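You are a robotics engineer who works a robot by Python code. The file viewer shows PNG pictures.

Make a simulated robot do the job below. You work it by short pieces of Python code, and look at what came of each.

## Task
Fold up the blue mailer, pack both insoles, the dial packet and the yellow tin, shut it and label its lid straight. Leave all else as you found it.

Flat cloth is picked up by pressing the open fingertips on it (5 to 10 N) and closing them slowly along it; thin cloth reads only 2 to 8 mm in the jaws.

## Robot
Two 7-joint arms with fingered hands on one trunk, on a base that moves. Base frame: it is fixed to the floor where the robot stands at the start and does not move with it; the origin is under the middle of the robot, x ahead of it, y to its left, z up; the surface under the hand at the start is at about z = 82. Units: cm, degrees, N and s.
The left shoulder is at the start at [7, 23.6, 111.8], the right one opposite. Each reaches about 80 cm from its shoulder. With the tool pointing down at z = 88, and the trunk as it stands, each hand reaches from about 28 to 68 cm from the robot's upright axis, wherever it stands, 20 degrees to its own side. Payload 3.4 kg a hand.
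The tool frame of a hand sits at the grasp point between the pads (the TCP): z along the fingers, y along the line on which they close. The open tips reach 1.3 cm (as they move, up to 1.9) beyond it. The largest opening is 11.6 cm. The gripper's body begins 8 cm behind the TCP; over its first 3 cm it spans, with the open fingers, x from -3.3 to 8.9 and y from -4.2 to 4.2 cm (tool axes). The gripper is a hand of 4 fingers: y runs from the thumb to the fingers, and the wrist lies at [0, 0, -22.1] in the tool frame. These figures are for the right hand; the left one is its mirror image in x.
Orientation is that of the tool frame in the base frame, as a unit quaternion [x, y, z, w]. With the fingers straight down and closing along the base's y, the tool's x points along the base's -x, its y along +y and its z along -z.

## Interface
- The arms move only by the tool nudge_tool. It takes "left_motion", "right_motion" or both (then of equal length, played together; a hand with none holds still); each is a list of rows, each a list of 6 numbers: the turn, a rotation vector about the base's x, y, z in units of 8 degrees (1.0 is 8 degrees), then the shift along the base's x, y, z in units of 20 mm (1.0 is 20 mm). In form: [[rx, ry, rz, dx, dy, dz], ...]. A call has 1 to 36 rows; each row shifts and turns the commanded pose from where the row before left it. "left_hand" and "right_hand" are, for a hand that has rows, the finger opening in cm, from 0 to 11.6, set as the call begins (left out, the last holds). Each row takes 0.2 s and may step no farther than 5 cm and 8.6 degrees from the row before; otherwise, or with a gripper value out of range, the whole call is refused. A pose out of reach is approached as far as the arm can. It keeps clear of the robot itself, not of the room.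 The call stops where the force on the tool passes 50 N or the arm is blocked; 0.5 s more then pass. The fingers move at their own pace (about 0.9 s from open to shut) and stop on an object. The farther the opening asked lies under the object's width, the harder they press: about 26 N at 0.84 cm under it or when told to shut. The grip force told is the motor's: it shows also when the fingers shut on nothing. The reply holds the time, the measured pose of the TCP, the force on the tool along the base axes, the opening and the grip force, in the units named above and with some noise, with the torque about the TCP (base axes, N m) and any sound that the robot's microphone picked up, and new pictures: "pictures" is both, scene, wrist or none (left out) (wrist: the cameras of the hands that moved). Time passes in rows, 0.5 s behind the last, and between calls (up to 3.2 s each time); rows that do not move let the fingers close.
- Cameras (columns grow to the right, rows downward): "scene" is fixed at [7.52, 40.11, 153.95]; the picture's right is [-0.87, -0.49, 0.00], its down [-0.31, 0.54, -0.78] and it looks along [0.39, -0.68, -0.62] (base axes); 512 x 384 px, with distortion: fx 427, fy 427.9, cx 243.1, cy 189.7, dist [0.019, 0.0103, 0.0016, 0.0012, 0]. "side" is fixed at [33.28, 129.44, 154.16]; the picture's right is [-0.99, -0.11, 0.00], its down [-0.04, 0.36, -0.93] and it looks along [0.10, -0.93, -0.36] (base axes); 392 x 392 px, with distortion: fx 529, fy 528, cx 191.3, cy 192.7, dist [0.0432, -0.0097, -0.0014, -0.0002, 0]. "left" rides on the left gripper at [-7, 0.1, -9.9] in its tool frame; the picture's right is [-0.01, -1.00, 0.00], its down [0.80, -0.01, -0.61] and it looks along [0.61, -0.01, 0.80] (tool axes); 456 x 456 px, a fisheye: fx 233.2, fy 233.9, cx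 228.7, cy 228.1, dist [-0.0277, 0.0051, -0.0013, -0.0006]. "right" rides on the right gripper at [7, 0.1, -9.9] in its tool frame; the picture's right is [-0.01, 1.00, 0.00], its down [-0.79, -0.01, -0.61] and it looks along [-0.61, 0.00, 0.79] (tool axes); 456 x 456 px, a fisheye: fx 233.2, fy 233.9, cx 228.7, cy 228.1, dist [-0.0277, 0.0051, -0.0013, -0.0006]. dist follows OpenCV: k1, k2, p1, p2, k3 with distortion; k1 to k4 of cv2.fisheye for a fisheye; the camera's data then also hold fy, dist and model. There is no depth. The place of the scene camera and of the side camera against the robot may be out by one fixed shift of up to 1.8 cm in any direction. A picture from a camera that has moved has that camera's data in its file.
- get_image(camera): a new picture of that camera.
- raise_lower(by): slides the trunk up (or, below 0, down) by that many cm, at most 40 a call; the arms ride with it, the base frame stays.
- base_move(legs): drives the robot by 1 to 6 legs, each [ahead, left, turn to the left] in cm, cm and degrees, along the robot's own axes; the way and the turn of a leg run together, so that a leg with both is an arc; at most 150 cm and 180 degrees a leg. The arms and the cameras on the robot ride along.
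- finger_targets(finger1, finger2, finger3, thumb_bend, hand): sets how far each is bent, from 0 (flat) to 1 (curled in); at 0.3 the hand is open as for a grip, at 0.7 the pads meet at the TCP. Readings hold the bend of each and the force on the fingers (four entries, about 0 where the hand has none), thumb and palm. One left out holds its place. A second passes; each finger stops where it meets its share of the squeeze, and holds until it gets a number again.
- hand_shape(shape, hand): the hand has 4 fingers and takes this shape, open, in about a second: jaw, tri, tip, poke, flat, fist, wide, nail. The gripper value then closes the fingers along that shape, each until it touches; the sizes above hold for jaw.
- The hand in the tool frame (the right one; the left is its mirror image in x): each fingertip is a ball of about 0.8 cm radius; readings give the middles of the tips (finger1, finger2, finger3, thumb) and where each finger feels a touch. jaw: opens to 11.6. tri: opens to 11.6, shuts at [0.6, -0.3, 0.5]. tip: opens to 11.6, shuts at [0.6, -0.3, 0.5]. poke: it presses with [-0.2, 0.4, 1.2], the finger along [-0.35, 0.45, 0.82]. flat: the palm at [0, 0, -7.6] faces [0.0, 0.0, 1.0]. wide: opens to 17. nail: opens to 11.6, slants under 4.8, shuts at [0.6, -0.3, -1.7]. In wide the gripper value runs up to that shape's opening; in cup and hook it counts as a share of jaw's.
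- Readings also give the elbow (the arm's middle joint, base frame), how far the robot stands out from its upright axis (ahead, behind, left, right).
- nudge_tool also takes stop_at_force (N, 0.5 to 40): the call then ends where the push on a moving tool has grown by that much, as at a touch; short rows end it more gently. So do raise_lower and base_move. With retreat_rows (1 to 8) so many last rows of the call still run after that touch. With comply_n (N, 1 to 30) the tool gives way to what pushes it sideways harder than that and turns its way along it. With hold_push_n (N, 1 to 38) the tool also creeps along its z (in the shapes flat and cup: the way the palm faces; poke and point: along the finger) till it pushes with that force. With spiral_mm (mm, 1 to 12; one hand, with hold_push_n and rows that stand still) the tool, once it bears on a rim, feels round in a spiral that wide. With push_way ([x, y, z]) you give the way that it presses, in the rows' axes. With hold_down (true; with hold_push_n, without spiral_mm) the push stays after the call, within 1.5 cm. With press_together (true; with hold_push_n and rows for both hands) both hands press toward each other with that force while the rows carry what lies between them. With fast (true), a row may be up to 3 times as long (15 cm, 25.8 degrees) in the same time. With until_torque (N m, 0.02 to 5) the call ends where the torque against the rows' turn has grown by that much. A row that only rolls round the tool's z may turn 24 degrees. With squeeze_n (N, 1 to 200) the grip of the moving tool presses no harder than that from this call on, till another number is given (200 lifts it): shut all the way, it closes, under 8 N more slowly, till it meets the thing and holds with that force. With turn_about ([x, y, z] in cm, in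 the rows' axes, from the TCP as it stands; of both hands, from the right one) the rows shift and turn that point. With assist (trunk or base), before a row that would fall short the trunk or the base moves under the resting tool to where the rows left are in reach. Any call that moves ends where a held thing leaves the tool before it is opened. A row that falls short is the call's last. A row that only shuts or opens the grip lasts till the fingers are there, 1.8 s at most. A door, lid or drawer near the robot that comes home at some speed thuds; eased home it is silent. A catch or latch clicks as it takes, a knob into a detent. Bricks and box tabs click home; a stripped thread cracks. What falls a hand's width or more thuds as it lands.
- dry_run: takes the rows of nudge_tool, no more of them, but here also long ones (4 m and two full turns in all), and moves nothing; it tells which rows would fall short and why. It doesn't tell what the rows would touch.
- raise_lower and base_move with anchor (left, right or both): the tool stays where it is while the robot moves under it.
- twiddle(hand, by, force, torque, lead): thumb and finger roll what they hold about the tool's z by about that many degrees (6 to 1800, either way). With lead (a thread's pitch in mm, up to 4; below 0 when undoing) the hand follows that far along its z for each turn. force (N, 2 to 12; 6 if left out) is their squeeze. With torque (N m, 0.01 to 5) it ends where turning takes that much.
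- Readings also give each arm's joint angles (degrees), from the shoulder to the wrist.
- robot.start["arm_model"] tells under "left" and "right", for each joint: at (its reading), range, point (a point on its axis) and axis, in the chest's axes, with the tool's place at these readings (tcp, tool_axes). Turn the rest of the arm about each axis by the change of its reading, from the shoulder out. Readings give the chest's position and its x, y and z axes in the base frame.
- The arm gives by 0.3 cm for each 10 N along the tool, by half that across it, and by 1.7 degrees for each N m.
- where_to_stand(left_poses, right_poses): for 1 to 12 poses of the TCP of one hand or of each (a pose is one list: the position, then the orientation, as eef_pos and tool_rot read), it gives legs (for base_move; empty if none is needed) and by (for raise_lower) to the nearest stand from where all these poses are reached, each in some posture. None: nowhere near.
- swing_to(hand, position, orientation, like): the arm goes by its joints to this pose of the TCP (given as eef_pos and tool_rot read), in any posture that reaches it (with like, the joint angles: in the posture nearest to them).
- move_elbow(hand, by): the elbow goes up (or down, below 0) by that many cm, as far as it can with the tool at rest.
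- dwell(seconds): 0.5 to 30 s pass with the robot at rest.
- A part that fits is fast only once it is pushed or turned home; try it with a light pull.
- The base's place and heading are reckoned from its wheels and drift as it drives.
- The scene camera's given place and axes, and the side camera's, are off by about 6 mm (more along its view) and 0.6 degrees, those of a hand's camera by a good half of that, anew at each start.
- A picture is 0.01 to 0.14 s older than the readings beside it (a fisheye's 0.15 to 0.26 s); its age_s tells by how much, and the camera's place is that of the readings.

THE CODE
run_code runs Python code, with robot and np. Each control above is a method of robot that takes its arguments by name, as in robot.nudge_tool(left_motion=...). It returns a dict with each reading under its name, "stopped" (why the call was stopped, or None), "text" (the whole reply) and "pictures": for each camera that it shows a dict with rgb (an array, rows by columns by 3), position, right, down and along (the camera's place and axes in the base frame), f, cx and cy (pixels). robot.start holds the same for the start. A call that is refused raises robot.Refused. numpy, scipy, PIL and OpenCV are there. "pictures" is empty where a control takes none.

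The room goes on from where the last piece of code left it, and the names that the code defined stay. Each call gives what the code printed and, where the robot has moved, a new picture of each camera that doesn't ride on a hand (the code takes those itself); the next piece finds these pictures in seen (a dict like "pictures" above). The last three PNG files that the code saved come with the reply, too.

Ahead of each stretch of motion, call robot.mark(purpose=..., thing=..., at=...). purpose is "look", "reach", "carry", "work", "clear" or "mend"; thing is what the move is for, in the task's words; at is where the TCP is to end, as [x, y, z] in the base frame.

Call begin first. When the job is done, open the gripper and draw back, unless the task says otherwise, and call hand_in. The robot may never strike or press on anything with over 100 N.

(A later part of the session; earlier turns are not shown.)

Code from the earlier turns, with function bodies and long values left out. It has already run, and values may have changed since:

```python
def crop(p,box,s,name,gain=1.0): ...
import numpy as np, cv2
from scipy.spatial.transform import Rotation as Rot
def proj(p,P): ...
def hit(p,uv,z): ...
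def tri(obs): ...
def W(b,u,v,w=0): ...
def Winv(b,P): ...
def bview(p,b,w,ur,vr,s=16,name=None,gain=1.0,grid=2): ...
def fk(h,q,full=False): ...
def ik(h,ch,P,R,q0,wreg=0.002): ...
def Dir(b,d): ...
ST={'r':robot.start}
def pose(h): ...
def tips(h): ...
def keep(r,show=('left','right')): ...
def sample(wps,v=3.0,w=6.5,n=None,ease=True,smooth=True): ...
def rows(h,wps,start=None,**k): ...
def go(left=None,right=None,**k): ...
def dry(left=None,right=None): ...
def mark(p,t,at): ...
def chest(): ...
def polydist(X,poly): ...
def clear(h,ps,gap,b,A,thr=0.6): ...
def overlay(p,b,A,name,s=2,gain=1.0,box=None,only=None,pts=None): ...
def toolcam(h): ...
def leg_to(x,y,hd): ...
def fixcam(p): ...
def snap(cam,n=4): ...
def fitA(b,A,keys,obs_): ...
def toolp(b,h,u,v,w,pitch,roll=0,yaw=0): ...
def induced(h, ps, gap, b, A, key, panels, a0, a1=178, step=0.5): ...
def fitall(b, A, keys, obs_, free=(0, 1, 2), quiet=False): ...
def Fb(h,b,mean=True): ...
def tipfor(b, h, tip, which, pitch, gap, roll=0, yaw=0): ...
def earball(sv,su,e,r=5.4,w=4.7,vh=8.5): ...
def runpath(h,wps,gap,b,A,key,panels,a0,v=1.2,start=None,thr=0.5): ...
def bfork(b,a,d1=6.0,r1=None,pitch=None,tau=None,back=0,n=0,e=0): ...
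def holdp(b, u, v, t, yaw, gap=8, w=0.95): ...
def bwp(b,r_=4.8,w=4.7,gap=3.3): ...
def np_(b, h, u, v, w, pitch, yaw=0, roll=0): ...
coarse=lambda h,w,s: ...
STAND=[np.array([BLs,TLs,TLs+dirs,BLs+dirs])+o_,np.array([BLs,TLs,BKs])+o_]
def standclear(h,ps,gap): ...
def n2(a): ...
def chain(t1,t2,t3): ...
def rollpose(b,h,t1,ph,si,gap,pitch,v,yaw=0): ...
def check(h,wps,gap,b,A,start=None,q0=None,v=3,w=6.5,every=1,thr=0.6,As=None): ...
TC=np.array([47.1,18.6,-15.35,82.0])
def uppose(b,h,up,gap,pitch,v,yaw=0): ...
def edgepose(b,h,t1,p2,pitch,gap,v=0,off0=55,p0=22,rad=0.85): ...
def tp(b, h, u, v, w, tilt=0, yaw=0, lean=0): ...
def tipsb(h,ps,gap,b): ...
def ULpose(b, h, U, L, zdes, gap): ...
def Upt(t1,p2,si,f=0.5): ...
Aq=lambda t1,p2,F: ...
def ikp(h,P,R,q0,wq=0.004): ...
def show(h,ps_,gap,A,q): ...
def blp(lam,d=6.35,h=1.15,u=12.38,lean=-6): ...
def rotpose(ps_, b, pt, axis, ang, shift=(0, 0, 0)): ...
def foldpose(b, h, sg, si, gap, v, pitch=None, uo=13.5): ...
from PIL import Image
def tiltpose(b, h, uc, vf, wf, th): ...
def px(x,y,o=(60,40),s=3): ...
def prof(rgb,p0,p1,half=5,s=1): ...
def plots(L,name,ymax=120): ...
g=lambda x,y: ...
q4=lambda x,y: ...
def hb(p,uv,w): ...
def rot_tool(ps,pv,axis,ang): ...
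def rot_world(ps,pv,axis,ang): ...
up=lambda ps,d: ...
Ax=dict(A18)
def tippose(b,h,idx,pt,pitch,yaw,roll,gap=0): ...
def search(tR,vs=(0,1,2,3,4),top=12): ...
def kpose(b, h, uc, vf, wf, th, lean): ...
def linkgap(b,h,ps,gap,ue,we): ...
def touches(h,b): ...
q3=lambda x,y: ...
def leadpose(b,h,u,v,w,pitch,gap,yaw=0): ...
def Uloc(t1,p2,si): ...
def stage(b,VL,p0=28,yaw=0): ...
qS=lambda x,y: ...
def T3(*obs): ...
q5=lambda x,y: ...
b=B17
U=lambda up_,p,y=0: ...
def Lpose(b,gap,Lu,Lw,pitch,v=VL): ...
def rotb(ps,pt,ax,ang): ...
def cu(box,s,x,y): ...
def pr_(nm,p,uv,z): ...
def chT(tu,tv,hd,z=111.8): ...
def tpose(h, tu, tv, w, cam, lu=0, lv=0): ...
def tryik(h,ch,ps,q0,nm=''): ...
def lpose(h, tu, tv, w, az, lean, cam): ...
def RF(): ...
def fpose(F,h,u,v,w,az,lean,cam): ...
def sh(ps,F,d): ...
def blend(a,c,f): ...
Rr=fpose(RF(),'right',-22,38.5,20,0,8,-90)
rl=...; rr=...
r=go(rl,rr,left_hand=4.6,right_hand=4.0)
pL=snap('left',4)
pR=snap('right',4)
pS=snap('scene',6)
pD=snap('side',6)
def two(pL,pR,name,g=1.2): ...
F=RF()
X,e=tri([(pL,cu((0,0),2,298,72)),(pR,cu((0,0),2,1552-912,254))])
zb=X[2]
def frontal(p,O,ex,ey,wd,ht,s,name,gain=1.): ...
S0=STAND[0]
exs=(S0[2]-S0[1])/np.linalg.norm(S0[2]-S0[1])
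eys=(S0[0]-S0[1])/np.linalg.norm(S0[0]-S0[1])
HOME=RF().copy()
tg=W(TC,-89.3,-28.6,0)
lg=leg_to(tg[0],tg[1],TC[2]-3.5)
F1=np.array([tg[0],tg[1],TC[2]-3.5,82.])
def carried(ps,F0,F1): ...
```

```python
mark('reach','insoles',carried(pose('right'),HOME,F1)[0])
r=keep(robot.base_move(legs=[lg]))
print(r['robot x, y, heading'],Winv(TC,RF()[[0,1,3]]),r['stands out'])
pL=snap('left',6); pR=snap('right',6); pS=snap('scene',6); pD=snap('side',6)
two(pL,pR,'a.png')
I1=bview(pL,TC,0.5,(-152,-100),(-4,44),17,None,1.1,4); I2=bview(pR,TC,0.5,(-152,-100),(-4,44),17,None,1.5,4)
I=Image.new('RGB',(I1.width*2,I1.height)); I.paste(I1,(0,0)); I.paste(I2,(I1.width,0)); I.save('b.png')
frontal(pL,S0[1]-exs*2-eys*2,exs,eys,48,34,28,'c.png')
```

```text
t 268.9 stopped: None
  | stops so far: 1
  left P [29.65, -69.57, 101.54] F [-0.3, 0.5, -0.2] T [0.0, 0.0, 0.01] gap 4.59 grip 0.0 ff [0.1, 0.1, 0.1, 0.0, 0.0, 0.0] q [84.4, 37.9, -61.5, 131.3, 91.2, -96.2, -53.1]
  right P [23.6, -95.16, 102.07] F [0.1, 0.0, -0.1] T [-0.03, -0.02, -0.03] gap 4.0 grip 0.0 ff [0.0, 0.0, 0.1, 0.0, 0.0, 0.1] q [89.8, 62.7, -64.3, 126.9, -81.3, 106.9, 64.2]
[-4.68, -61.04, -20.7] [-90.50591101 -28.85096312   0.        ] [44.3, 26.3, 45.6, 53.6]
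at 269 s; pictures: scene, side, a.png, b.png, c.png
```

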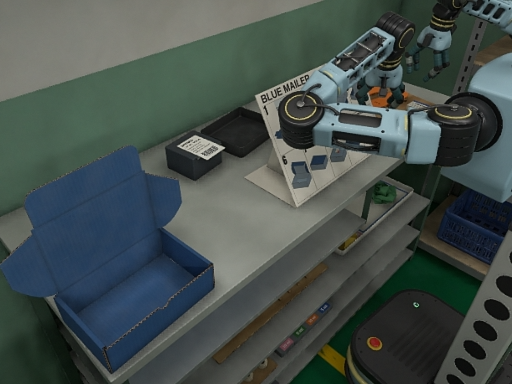

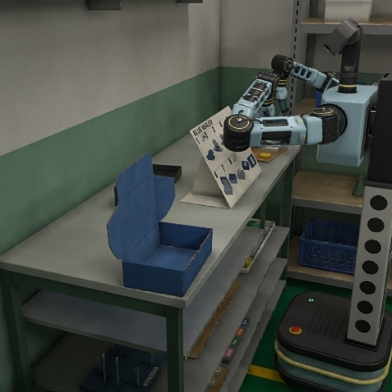

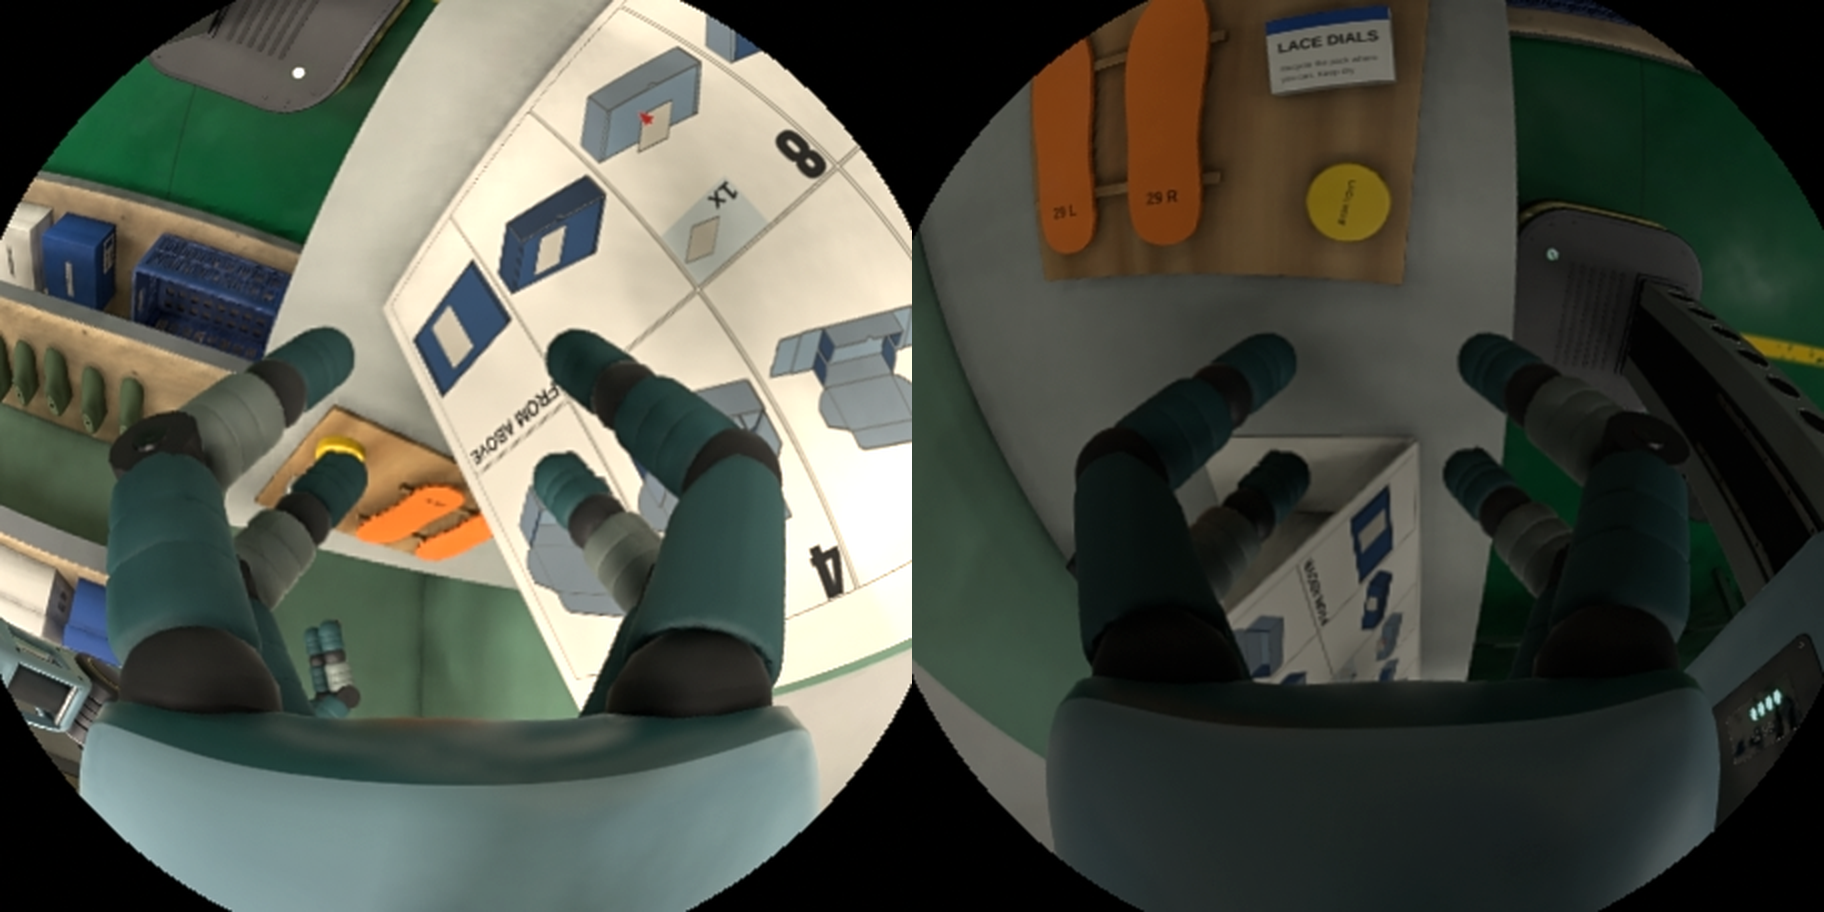

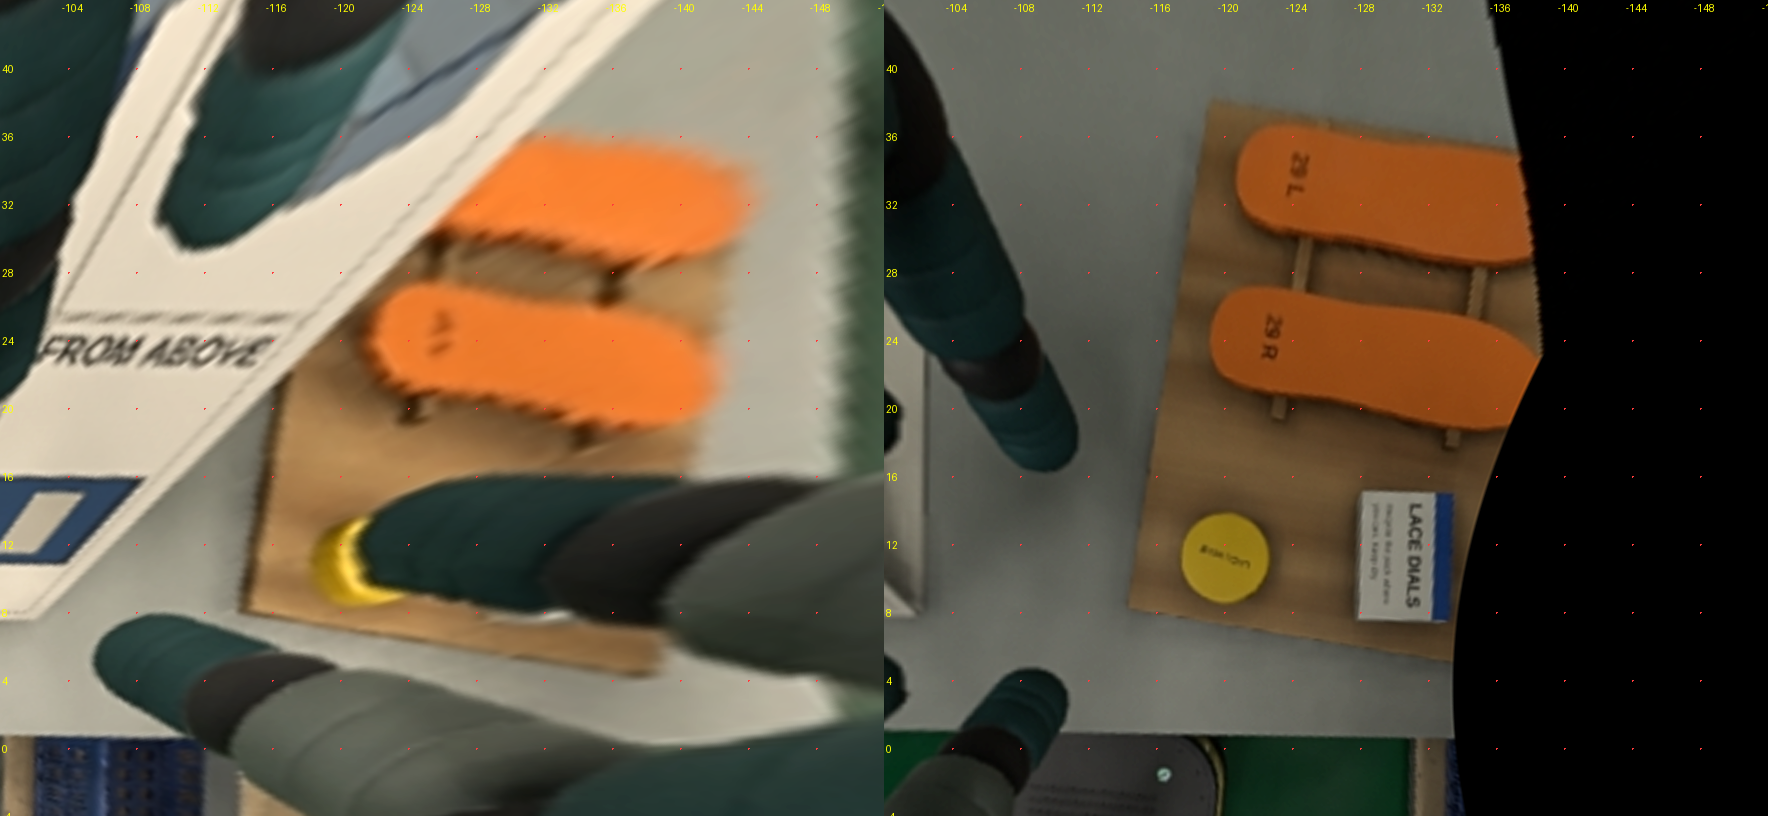

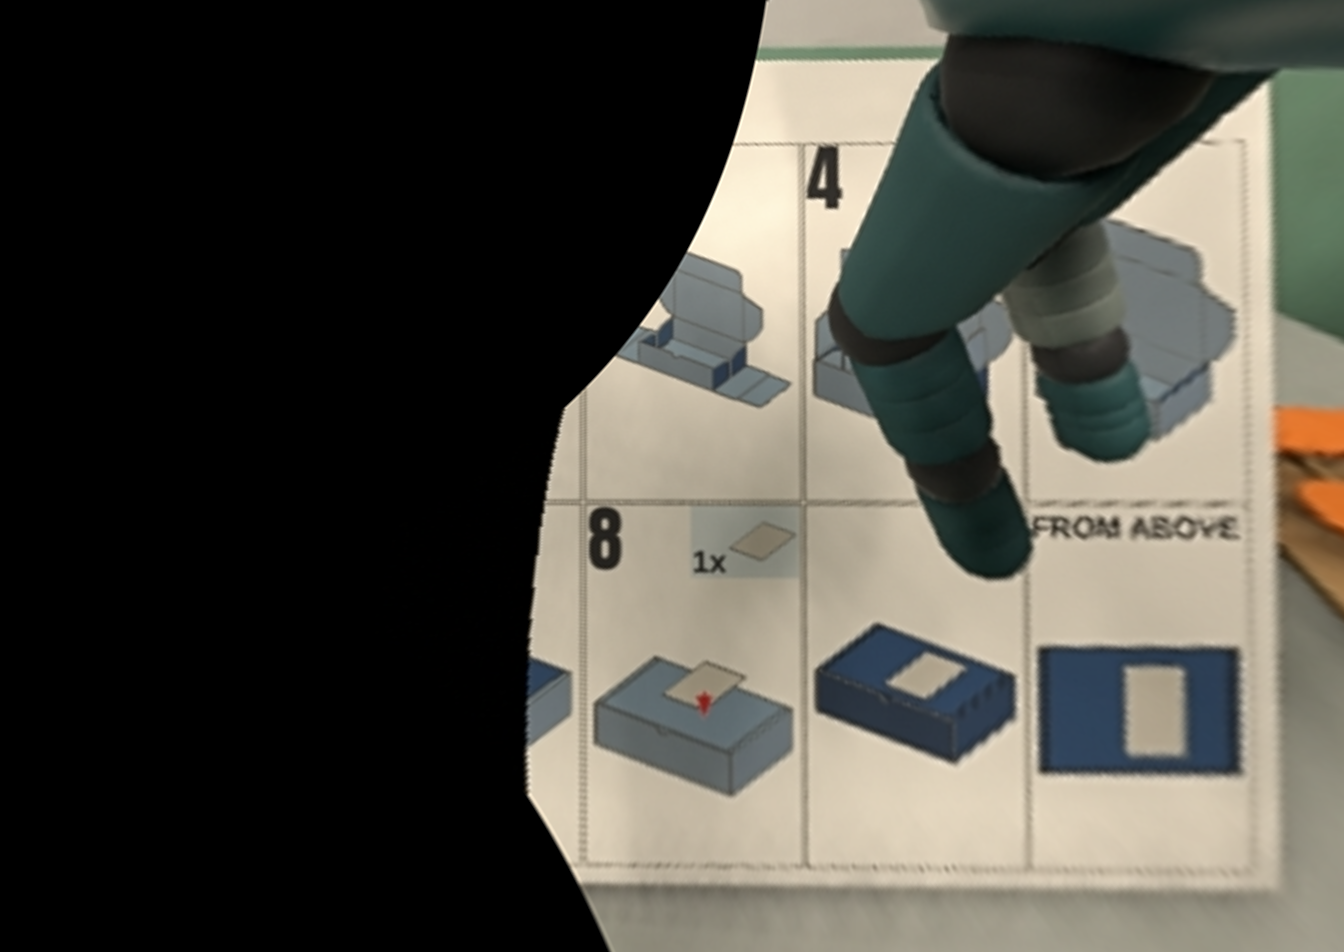

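```python
pL_sheet=pL
pL=snap('left',12); pR=snap('right',12)
crop(pL,(120,195,260,290),11,'a.png',1.0); crop(pR,(40,0,270,150),7,'b.png',1.7)
frontal(pL,S0[1]+exs*33+eys*18,exs,eys,12,9,100,'c.png')
print(Winv(TC,pL['position']),Winv(TC,pR['position']))
```

```text
[-81.66123375   1.90439186  26.15365445] [-122.73422404    5.64055164   29.99091791]
at 269 s; pictures: a.png, b.png, c.png
```

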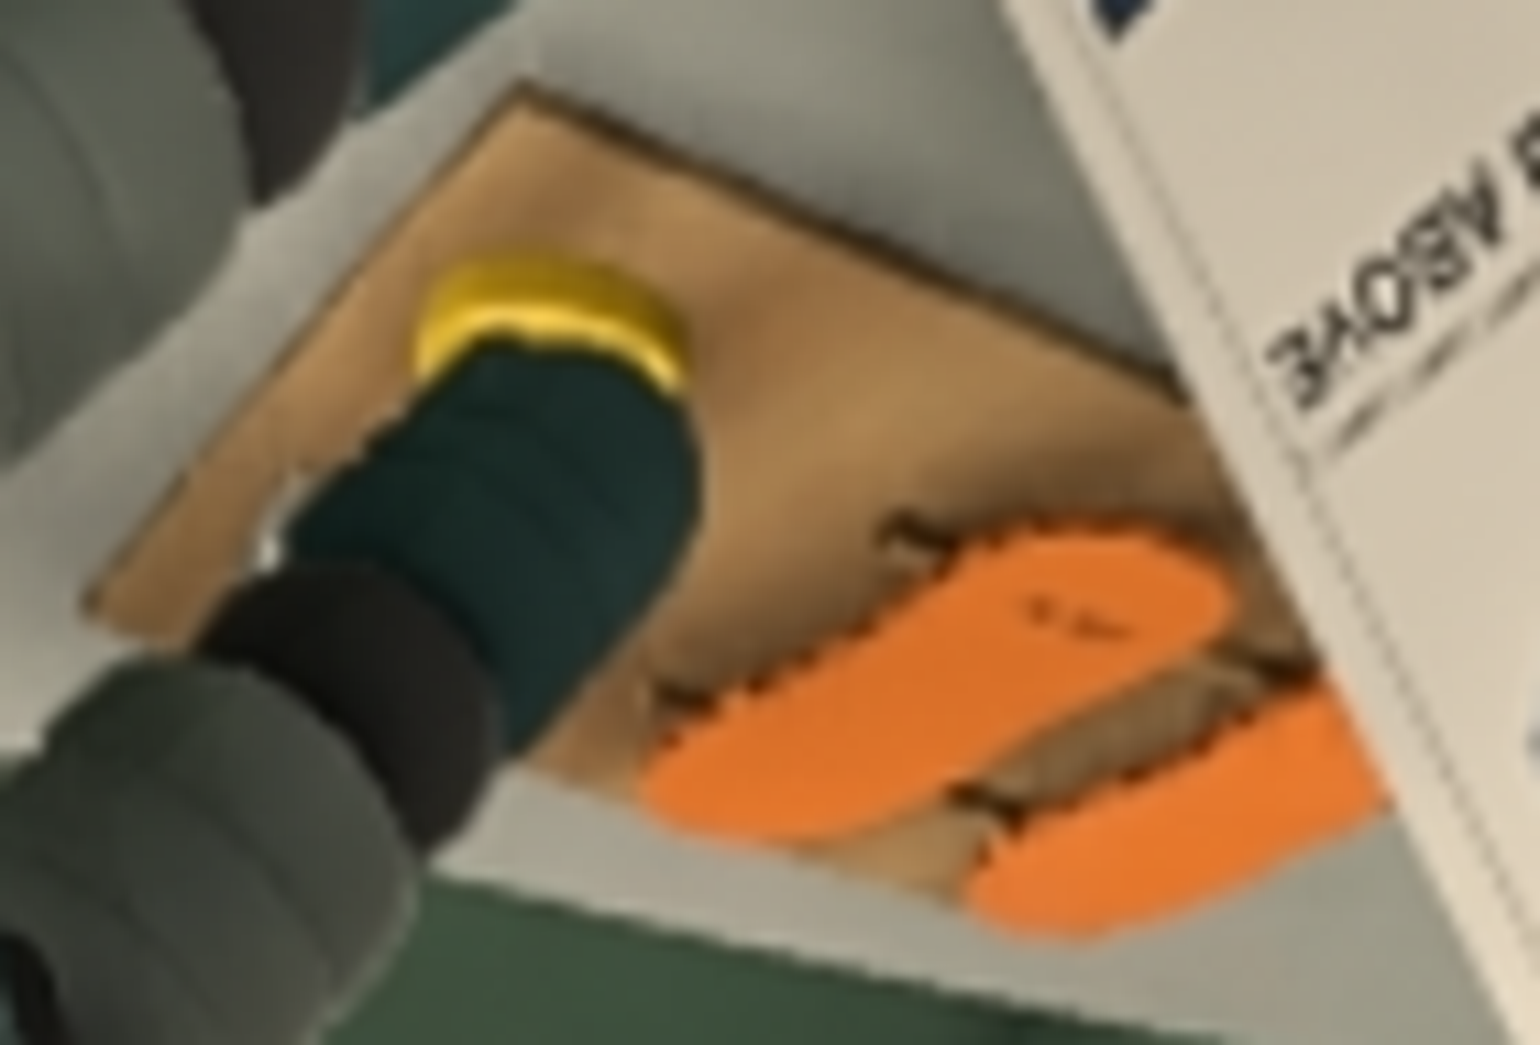

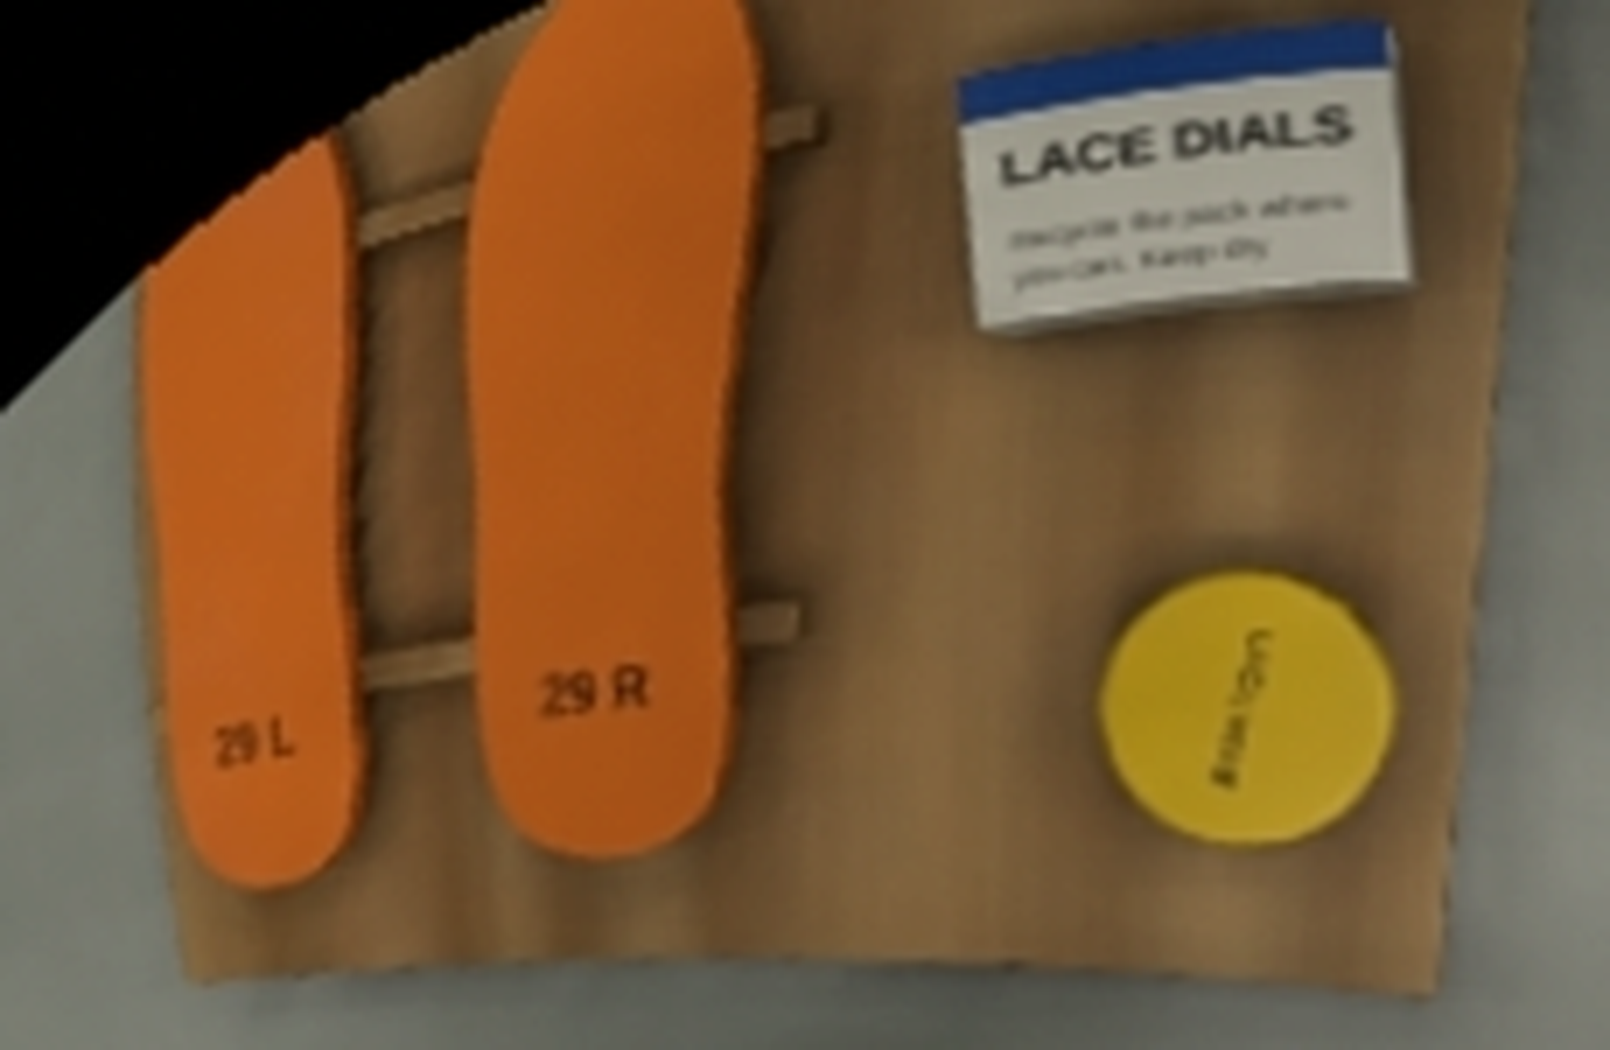

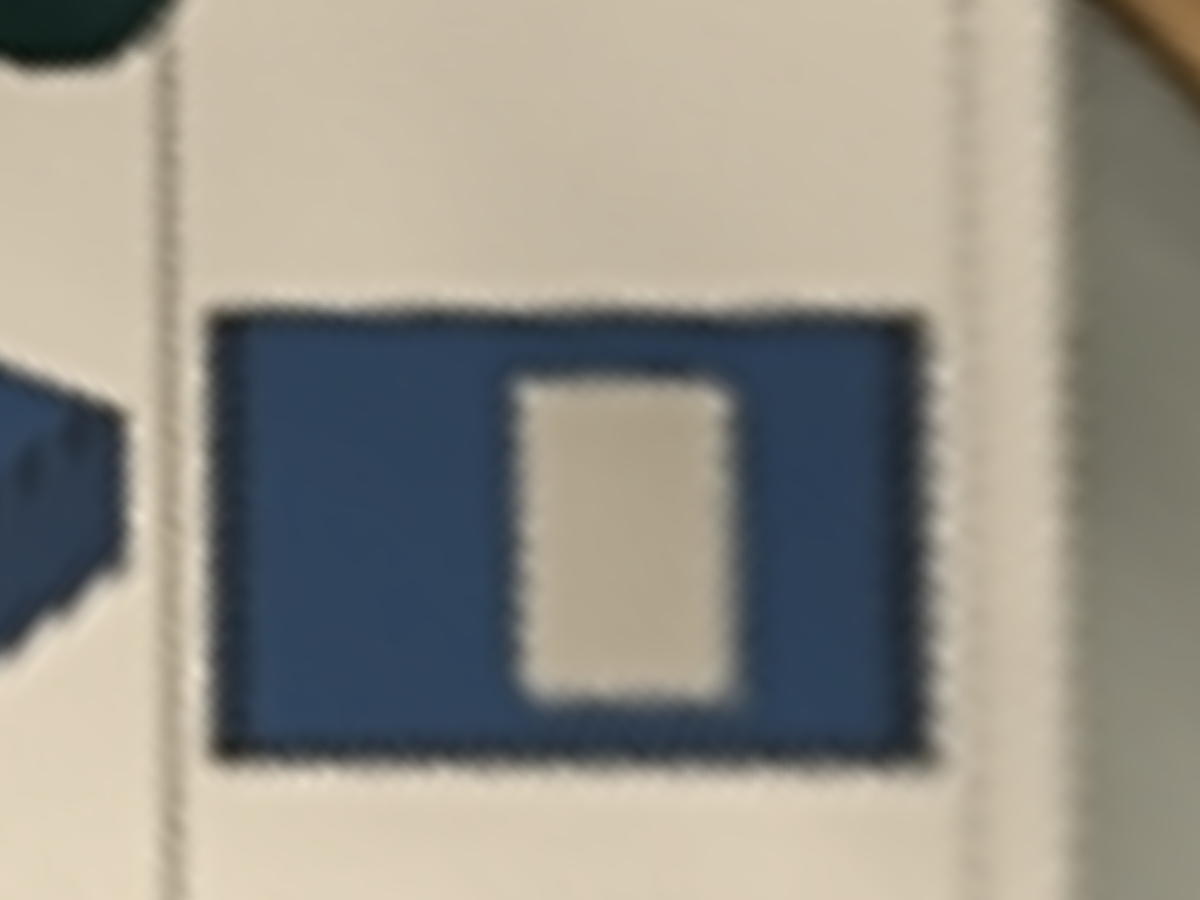

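```python
cl=lambda x,y:(pL,cu((120,195),11,x,y)); cr=lambda x,y:(pR,cu((40,0),7,x,y))
for nm,a1,a2 in [('board FL top',(522,103),(1436,990)),('rail1 end top',(897,547),(797,622)),('rail2 end',(655,712),(812,123)),('R text',(1037,607),(630,690)),('29 text',(1098,626),(567,697)),('heel tip',(1150,543),(610,857)),('tin top near',(565,308),(1250,846)),('tin bot near',(572,250),(1250,846))]:
    X,e=tri([cl(*a1),cr(*a2)]); print(nm,Winv(TC,X).round(2),np.round(e,2))
for nm,a,w in [('pk BL',(978,325),3.0),('pk FL',(1410,282),3.0),('pk FR',(1387,20),3.0),('pk BR',(958,78),3.0),('pk BL bot',(1003,340),0.5),('pk FL bot',(1418,288),0.5),('tin l',(1100,705),2.2),('tin r',(1396,708),2.2),('tin t',(1248,571),2.2),('tin b',(1250,846),2.2)]:
    print(nm,Winv(TC,hit(*cr(*a),82+w)).round(2))
bview(pR,TC,1.9,(-142,-114),(4,38),30,'a.png',1.7,2); bview(pL,TC,1.9,(-142,-114),(4,38),30,'b.png',1.0,2)
```

```text
board FL top [-114.49    8.18    0.61] [0.03 0.03]
rail1 end top [-123.11   18.92    1.58] [0.01 0.01]
rail2 end [-132.95   17.27    1.7 ] [0.03 0.03]
R text [-122.64   21.97    2.41] [0.16 0.16]
29 text [-122.85   23.45    2.34] [0.14 0.14]
heel tip [-119.51   22.99    2.31] [0.36 0.36]
tin top near [-117.79   10.65    2.03] [0.43 0.43]
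tin bot near [-117.61   10.7     0.98] [0.58 0.58]
pk BL [-127.76   14.32    3.  ]
pk FL [-127.42    7.42    3.  ]
pk FR [-132.36    7.31    3.  ]
pk BR [-132.6    14.17    3.  ]
pk BL bot [-127.82   14.7     0.5 ]
pk FL bot [-127.73    7.46    0.5 ]
tin l [-120.59   13.34    2.2 ]
tin r [-120.04    8.35    2.2 ]
tin t [-122.66   10.56    2.2 ]
tin b [-117.77   11.05    2.2 ]
at 269 s; pictures: a.png, b.png
```

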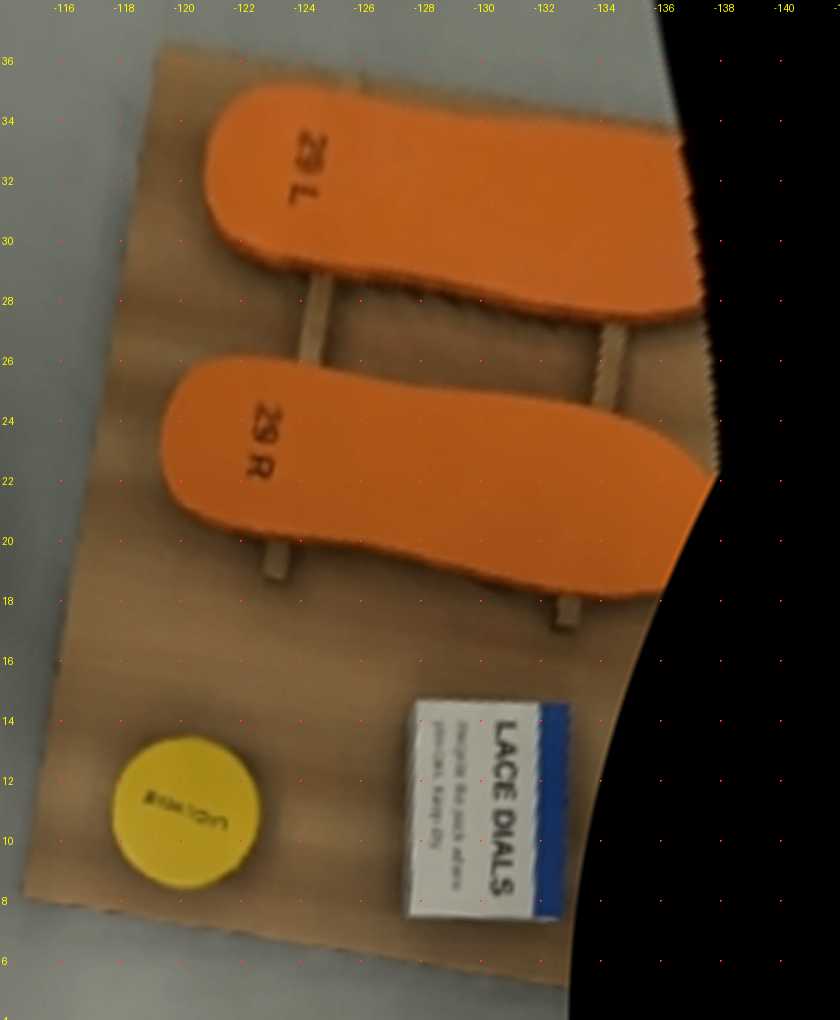

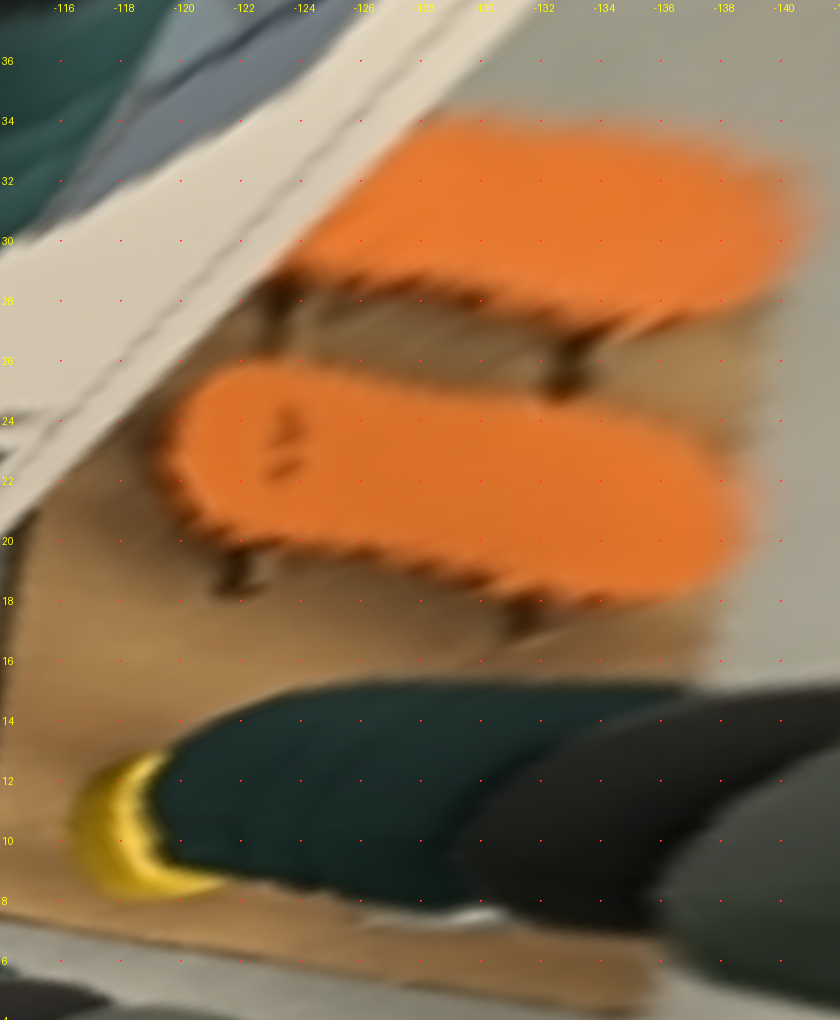

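```python
qR=np.array(ST['r']['right_joint angles']); qL=np.array(ST['r']['left_joint angles']); ch=chest()
# outline of the insoles from the right camera
def orange(p,w,ur,vr,s=20,F=None):
    F=TC if F is None else F
    I=np.array(bview(p,F,w,ur,vr,s,None,1.0,0)).astype(float); m=(I[...,0]>1.45*I[...,1])&(I[...,0]>2.6*I[...,2])&(I[...,0]>45)
    return m,ur[1]-(np.arange(m.shape[1])+.5)/s,vr[1]-(np.arange(m.shape[0])+.5)/s
m,us,vs=orange(pR,2.2,(-140,-118),(16.5,37))
for u0 in np.arange(-122,-136,-1.0):
    j=np.abs(us-u0).argmin(); a=vs[m[:,j]&(vs>26.5)]; c=vs[m[:,j]&(vs<26.5)]
    print(u0,'A %.2f..%.2f c %.2f w %.2f'%(a.min(),a.max(),(a.min()+a.max())/2,a.max()-a.min()),' B %.2f..%.2f c %.2f w %.2f'%(c.min(),c.max(),(c.min()+c.max())/2,c.max()-c.min()))
def armclear(h,q):
    T,Rt,pts=fk(h,q,True); pts=[ch[1]@p_+ch[0] for p_ in pts]
    X=np.vstack([pts[1]+(pts[3]-pts[1])*f for f in np.linspace(0,1,8)]+[pts[3]+(pts[5]-pts[3])*f for f in np.linspace(0,1,10)])
    return round(float(np.min([polydist(X,pl_) for pl_ in STAND])-6),1),Winv(TC,pts[3]).round(0)
for az in (45,60,75):
  for ln in (15,20,25,30):
    ps=lpose('left',-120.2,10.85,1.5,az,ln,az); q,e1,e2,el=ik('left',ch,*ps,qL)
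    print(az,ln,'%.1f'%e1,q.round(0),standclear('left',ps,7),armclear('left',q))
for nm,ps in [('pk',tpose('right',-130.1,10.85,1.6,0)),('A',tpose('right',-130,30.6,2,-97)),('B',tpose('right',-128.6,21.9,2,-97))]:
    q=tryik('right',ch,ps,qR,nm)
```

```text
-122.0 A 29.27..34.73 c 32.00 w 5.45  B 20.07..26.18 c 23.12 w 6.10
-123.0 A 28.88..35.02 c 31.95 w 6.15  B 19.88..26.12 c 23.00 w 6.25
-124.0 A 26.88..35.02 c 30.95 w 8.15  B 19.77..25.88 c 22.82 w 6.10
-125.0 A 27.52..34.92 c 31.22 w 7.40  B 19.73..25.68 c 22.70 w 5.95
-126.0 A 28.38..34.73 c 31.55 w 6.35  B 19.62..26.43 c 23.02 w 6.80
-127.0 A 28.38..34.52 c 31.45 w 6.15  B 19.38..26.32 c 22.85 w 6.95
-128.0 A 28.23..34.33 c 31.28 w 6.10  B 19.12..26.43 c 22.77 w 7.30
-129.0 A 28.02..34.12 c 31.07 w 6.10  B 18.82..25.98 c 22.40 w 7.15
-130.0 A 27.77..33.98 c 30.88 w 6.20  B 18.57..25.73 c 22.15 w 7.15
-131.0 A 27.48..33.92 c 30.70 w 6.45  B 18.38..25.93 c 22.15 w 7.55
-132.0 A 27.27..33.88 c 30.57 w 6.60  B 18.18..25.77 c 21.98 w 7.60
-133.0 A 27.18..33.73 c 30.45 w 6.55  B 17.88..25.48 c 21.68 w 7.60
-134.0 A 26.98..33.67 c 30.32 w 6.70  B 17.93..24.43 c 21.18 w 6.50
-135.0 A 27.02..33.52 c 30.27 w 6.50  B 17.93..24.18 c 21.05 w 6.25
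45 15 1.8 [ 78. -23. -90.  59.  68. -75. -46.] (10.9, 'prox') (7.5, array([-83.,   2.,  25.]))
45 20 0.8 [ 77. -23. -90.  61.  62. -74. -43.] (10.6, 'prox') (7.9, array([-83.,   2.,  24.]))
45 25 0.0 [ 75. -23. -91.  64.  57. -72. -40.] (10.4, 'prox') (8.3, array([-83.,   2.,  23.]))
45 30 0.0 [ 74. -20. -91.  70.  50. -70. -35.] (10.1, 'body') (8.3, array([-82.,   3.,  23.]))
60 15 1.3 [ 79. -23. -90.  57.  72. -73. -63.] (9.3, 'cam') (6.8, array([-83.,   3.,  25.]))
60 20 0.1 [ 77. -23. -90.  58.  68. -70. -61.] (8.7, 'cam') (7.0, array([-83.,   2.,  24.]))
60 25 0.0 [ 75. -19. -89.  65.  61. -68. -58.] (8.1, 'cam') (6.7, array([-82.,   3.,  23.]))
60 30 0.0 [ 73. -15. -90.  72.  56. -65. -54.] (7.5, 'cam') (6.5, array([-80.,   4.,  22.]))
75 15 1.1 [ 79. -23. -90.  54.  77. -71. -81.] (7.3, 'cam') (5.9, array([-83.,   3.,  25.]))
75 20 0.0 [ 75. -22. -87.  56.  71. -70. -81.] (6.5, 'cam') (5.6, array([-83.,   2.,  24.]))
75 25 0.0 [ 74. -17. -87.  63.  68. -66. -78.] (5.8, 'cam') (4.9, array([-81.,   3.,  23.]))
75 30 0.0 [ 72. -13. -87.  70.  64. -61. -75.] (5.1, 'cam') (4.5, array([-79.,   4.,  22.]))
pk right [ 70.  75. -78. 108. -97.  85. 117.] err 0.0 0.0 elbow [-141.  -17.   27.]
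A right [ 82.  26. -81.  31. -98.  87.  -8.] err 0.0 0.0 elbow [-127.    0.   27.]
B right [ 76.  52. -79.  78. -98.  89.  13.] err 0.0 0.0 elbow [-136.   -8.   26.]
at 269 s; pictures: none, as the robot has not moved
```

```python
print(ST['r']['right_fingertips'],ST['r']['left_fingertips'])
R0=pose('right'); pk=tpose('right',-130.05,10.82,1.75,2.4)
wr=[(up(pk,9)[0]+Dir(TC,(3,0,0)),blend(R0,pk,0.72)),up(pk,3.2),pk]
rr=rows('right',wr,v=2.6,w=7.6); print(len(rr),Winv(TC,R0[0]))
Pi,Ri=sample([R0]+wr,v=2.6,w=7.6); q=qR
for P_,R_ in zip(Pi,Ri.as_matrix()):
    q,e1,e2,el=ik('right',ch,P_,R_,q); print(Winv(TC,P_).round(1),q.round(0),Winv(TC,el).round(0),standclear('right',(P_,R_),7.4))
d=dry(None,rr)
```

```text
[[1.91, 2.83, 0.46], [-1.96, 2.83, 0.45], [-1.89, -2.89, 0.57], [1.93, -2.75, 0.52]] [[-1.87, 3.11, 0.5], [1.88, 3.15, 0.4], [1.92, -3.07, 0.4], [-1.84, -3.09, 0.51]]
14 [-115.92260941    7.45226322   20.07      ]
[-115.9    7.5   20.1] [ 90.  63. -64. 126. -82. 107.  64.] [-139.  -12.   31.] (12.5, 'tip')
[-116.8    7.7   19.7] [ 89.  64. -65. 126. -82. 107.  66.] [-139.  -12.   31.] (13.3, 'tip')
[-118.3    8.3   19. ] [ 88.  66. -66. 124. -83. 106.  69.] [-140.  -13.   30.] (15.1, 'tip')
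[-119.9    8.7   18.1] [ 87.  67. -66. 123. -85. 105.  74.] [-140.  -14.   30.] (16.3, 'tip')
[-121.3    9.2   17.1] [ 86.  69. -67. 122. -86. 104.  78.] [-140.  -14.   30.] (16.5, 'tip')
[-122.6    9.6   16.1] [ 85.  70. -68. 120. -87. 103.  82.] [-141.  -15.   30.] (16.8, 'tip')
[-123.9    9.9   14.9] [ 84.  71. -69. 119. -89. 102.  87.] [-141.  -15.   29.] (17.2, 'dist')
[-125.    10.3   13.7] [ 82.  72. -70. 117. -90. 101.  92.] [-141.  -16.   29.] (17.4, 'prox')
[-126.1   10.6   12.5] [ 81.  73. -71. 115. -91.  99.  97.] [-141.  -16.   29.] (17.7, 'prox')
[-127.1   10.8   11.2] [ 80.  74. -72. 114. -91.  98. 102.] [-141.  -16.   29.] (18.1, 'prox')
[-128.3   11.     9.6] [ 78.  75. -73. 112. -92.  96. 107.] [-141.  -17.   28.] (19.0, 'prox')
[-129.4   10.9    7.9] [ 76.  76. -74. 110. -93.  93. 112.] [-141.  -17.   28.] (20.1, 'prox')
[-130.    10.8    6. ] [ 74.  76. -75. 109. -94.  91. 118.] [-141.  -18.   28.] (20.9, 'prox')
[-130.    10.8    3.5] [ 72.  76. -77. 109. -95.  87. 119.] [-141.  -17.   27.] (20.9, 'prox')
[-130.    10.8    2.2] [ 71.  75. -78. 108. -96.  85. 119.] [-141.  -17.   27.] (20.9, 'prox')
dry [14] every row is in reach
right fingertips at the last pose, as now bent (base frame): [[22.1, -106.5, 83.7], [25.7, -107.7, 83.7], [24.0, -113.0, 83.7], [20.4, -111.8, 83.7]]
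at 269 s; pictures: scene, side
```

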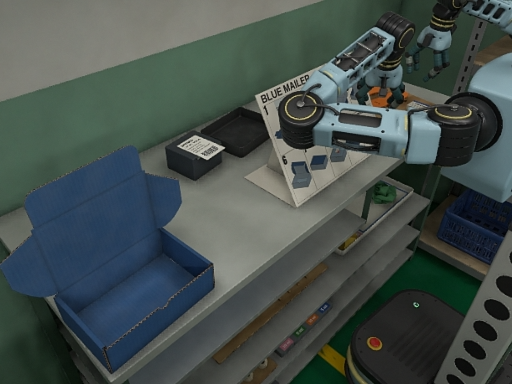

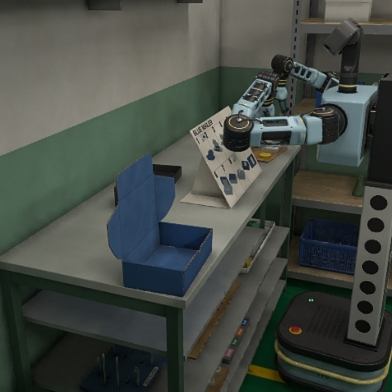

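```python
mark('reach','dial packet',pk[0])
r=go(None,rr,right_hand=7.4)
print(Winv(TC,tips('right')).round(2),r['stands out'],Winv(TC,r['right_elbow']).round(0))
pL=snap('left',4); pR=snap('right',4); two(pL,pR,'a.png')
I1=bview(pR,TC,2.7,(-138,-122),(4,18),45,None,1.5,1); I2=bview(pR,TC,2.2,(-142,-116),(16,38),30,None,1.5,1)
I=Image.new('RGB',(I1.width+I2.width,660)); I.paste(I1,(0,0)); I.paste(I2,(I1.width,0)); I.save('b.png')
```

```text
t 272.2 stopped: None
  | right joints allow a turn about the tool's z of: [50.0, -290.0]
  | stops so far: 1
  left P [29.5, -69.41, 101.51] F [-0.9, -0.2, 0.1] T [-0.01, -0.01, -0.04] gap 4.59 grip 0.0 ff [0.0, 0.0, 0.1, 0.1, 0.0, 0.1] q [84.2, 38.0, -61.7, 131.1, 90.9, -96.0, -53.4]
  right P [23.11, -109.65, 85.48] F [2.1, 3.0, 33.5] T [-1.56, 0.66, 0.07] gap 7.34 grip 0.1 ff [0.0, 0.0, 11.6, 0.0, 22.0, 0.0] q [69.3, 74.8, -74.2, 109.4, -98.7, 88.9, 120.9]
    right_touch [None, None, [-1.8, -5.1, 1.24], [1.82, -5.18, 1.11]]
[[-125.48    9.08    2.75]
 [-125.67   12.91    2.85]
 [-134.84   12.56    3.37]
 [-134.67    8.72    3.26]] [48.1, 26.3, 45.9, 55.6] [-141.  -17.   27.]
at 272 s; pictures: scene, side, a.png, b.png
```

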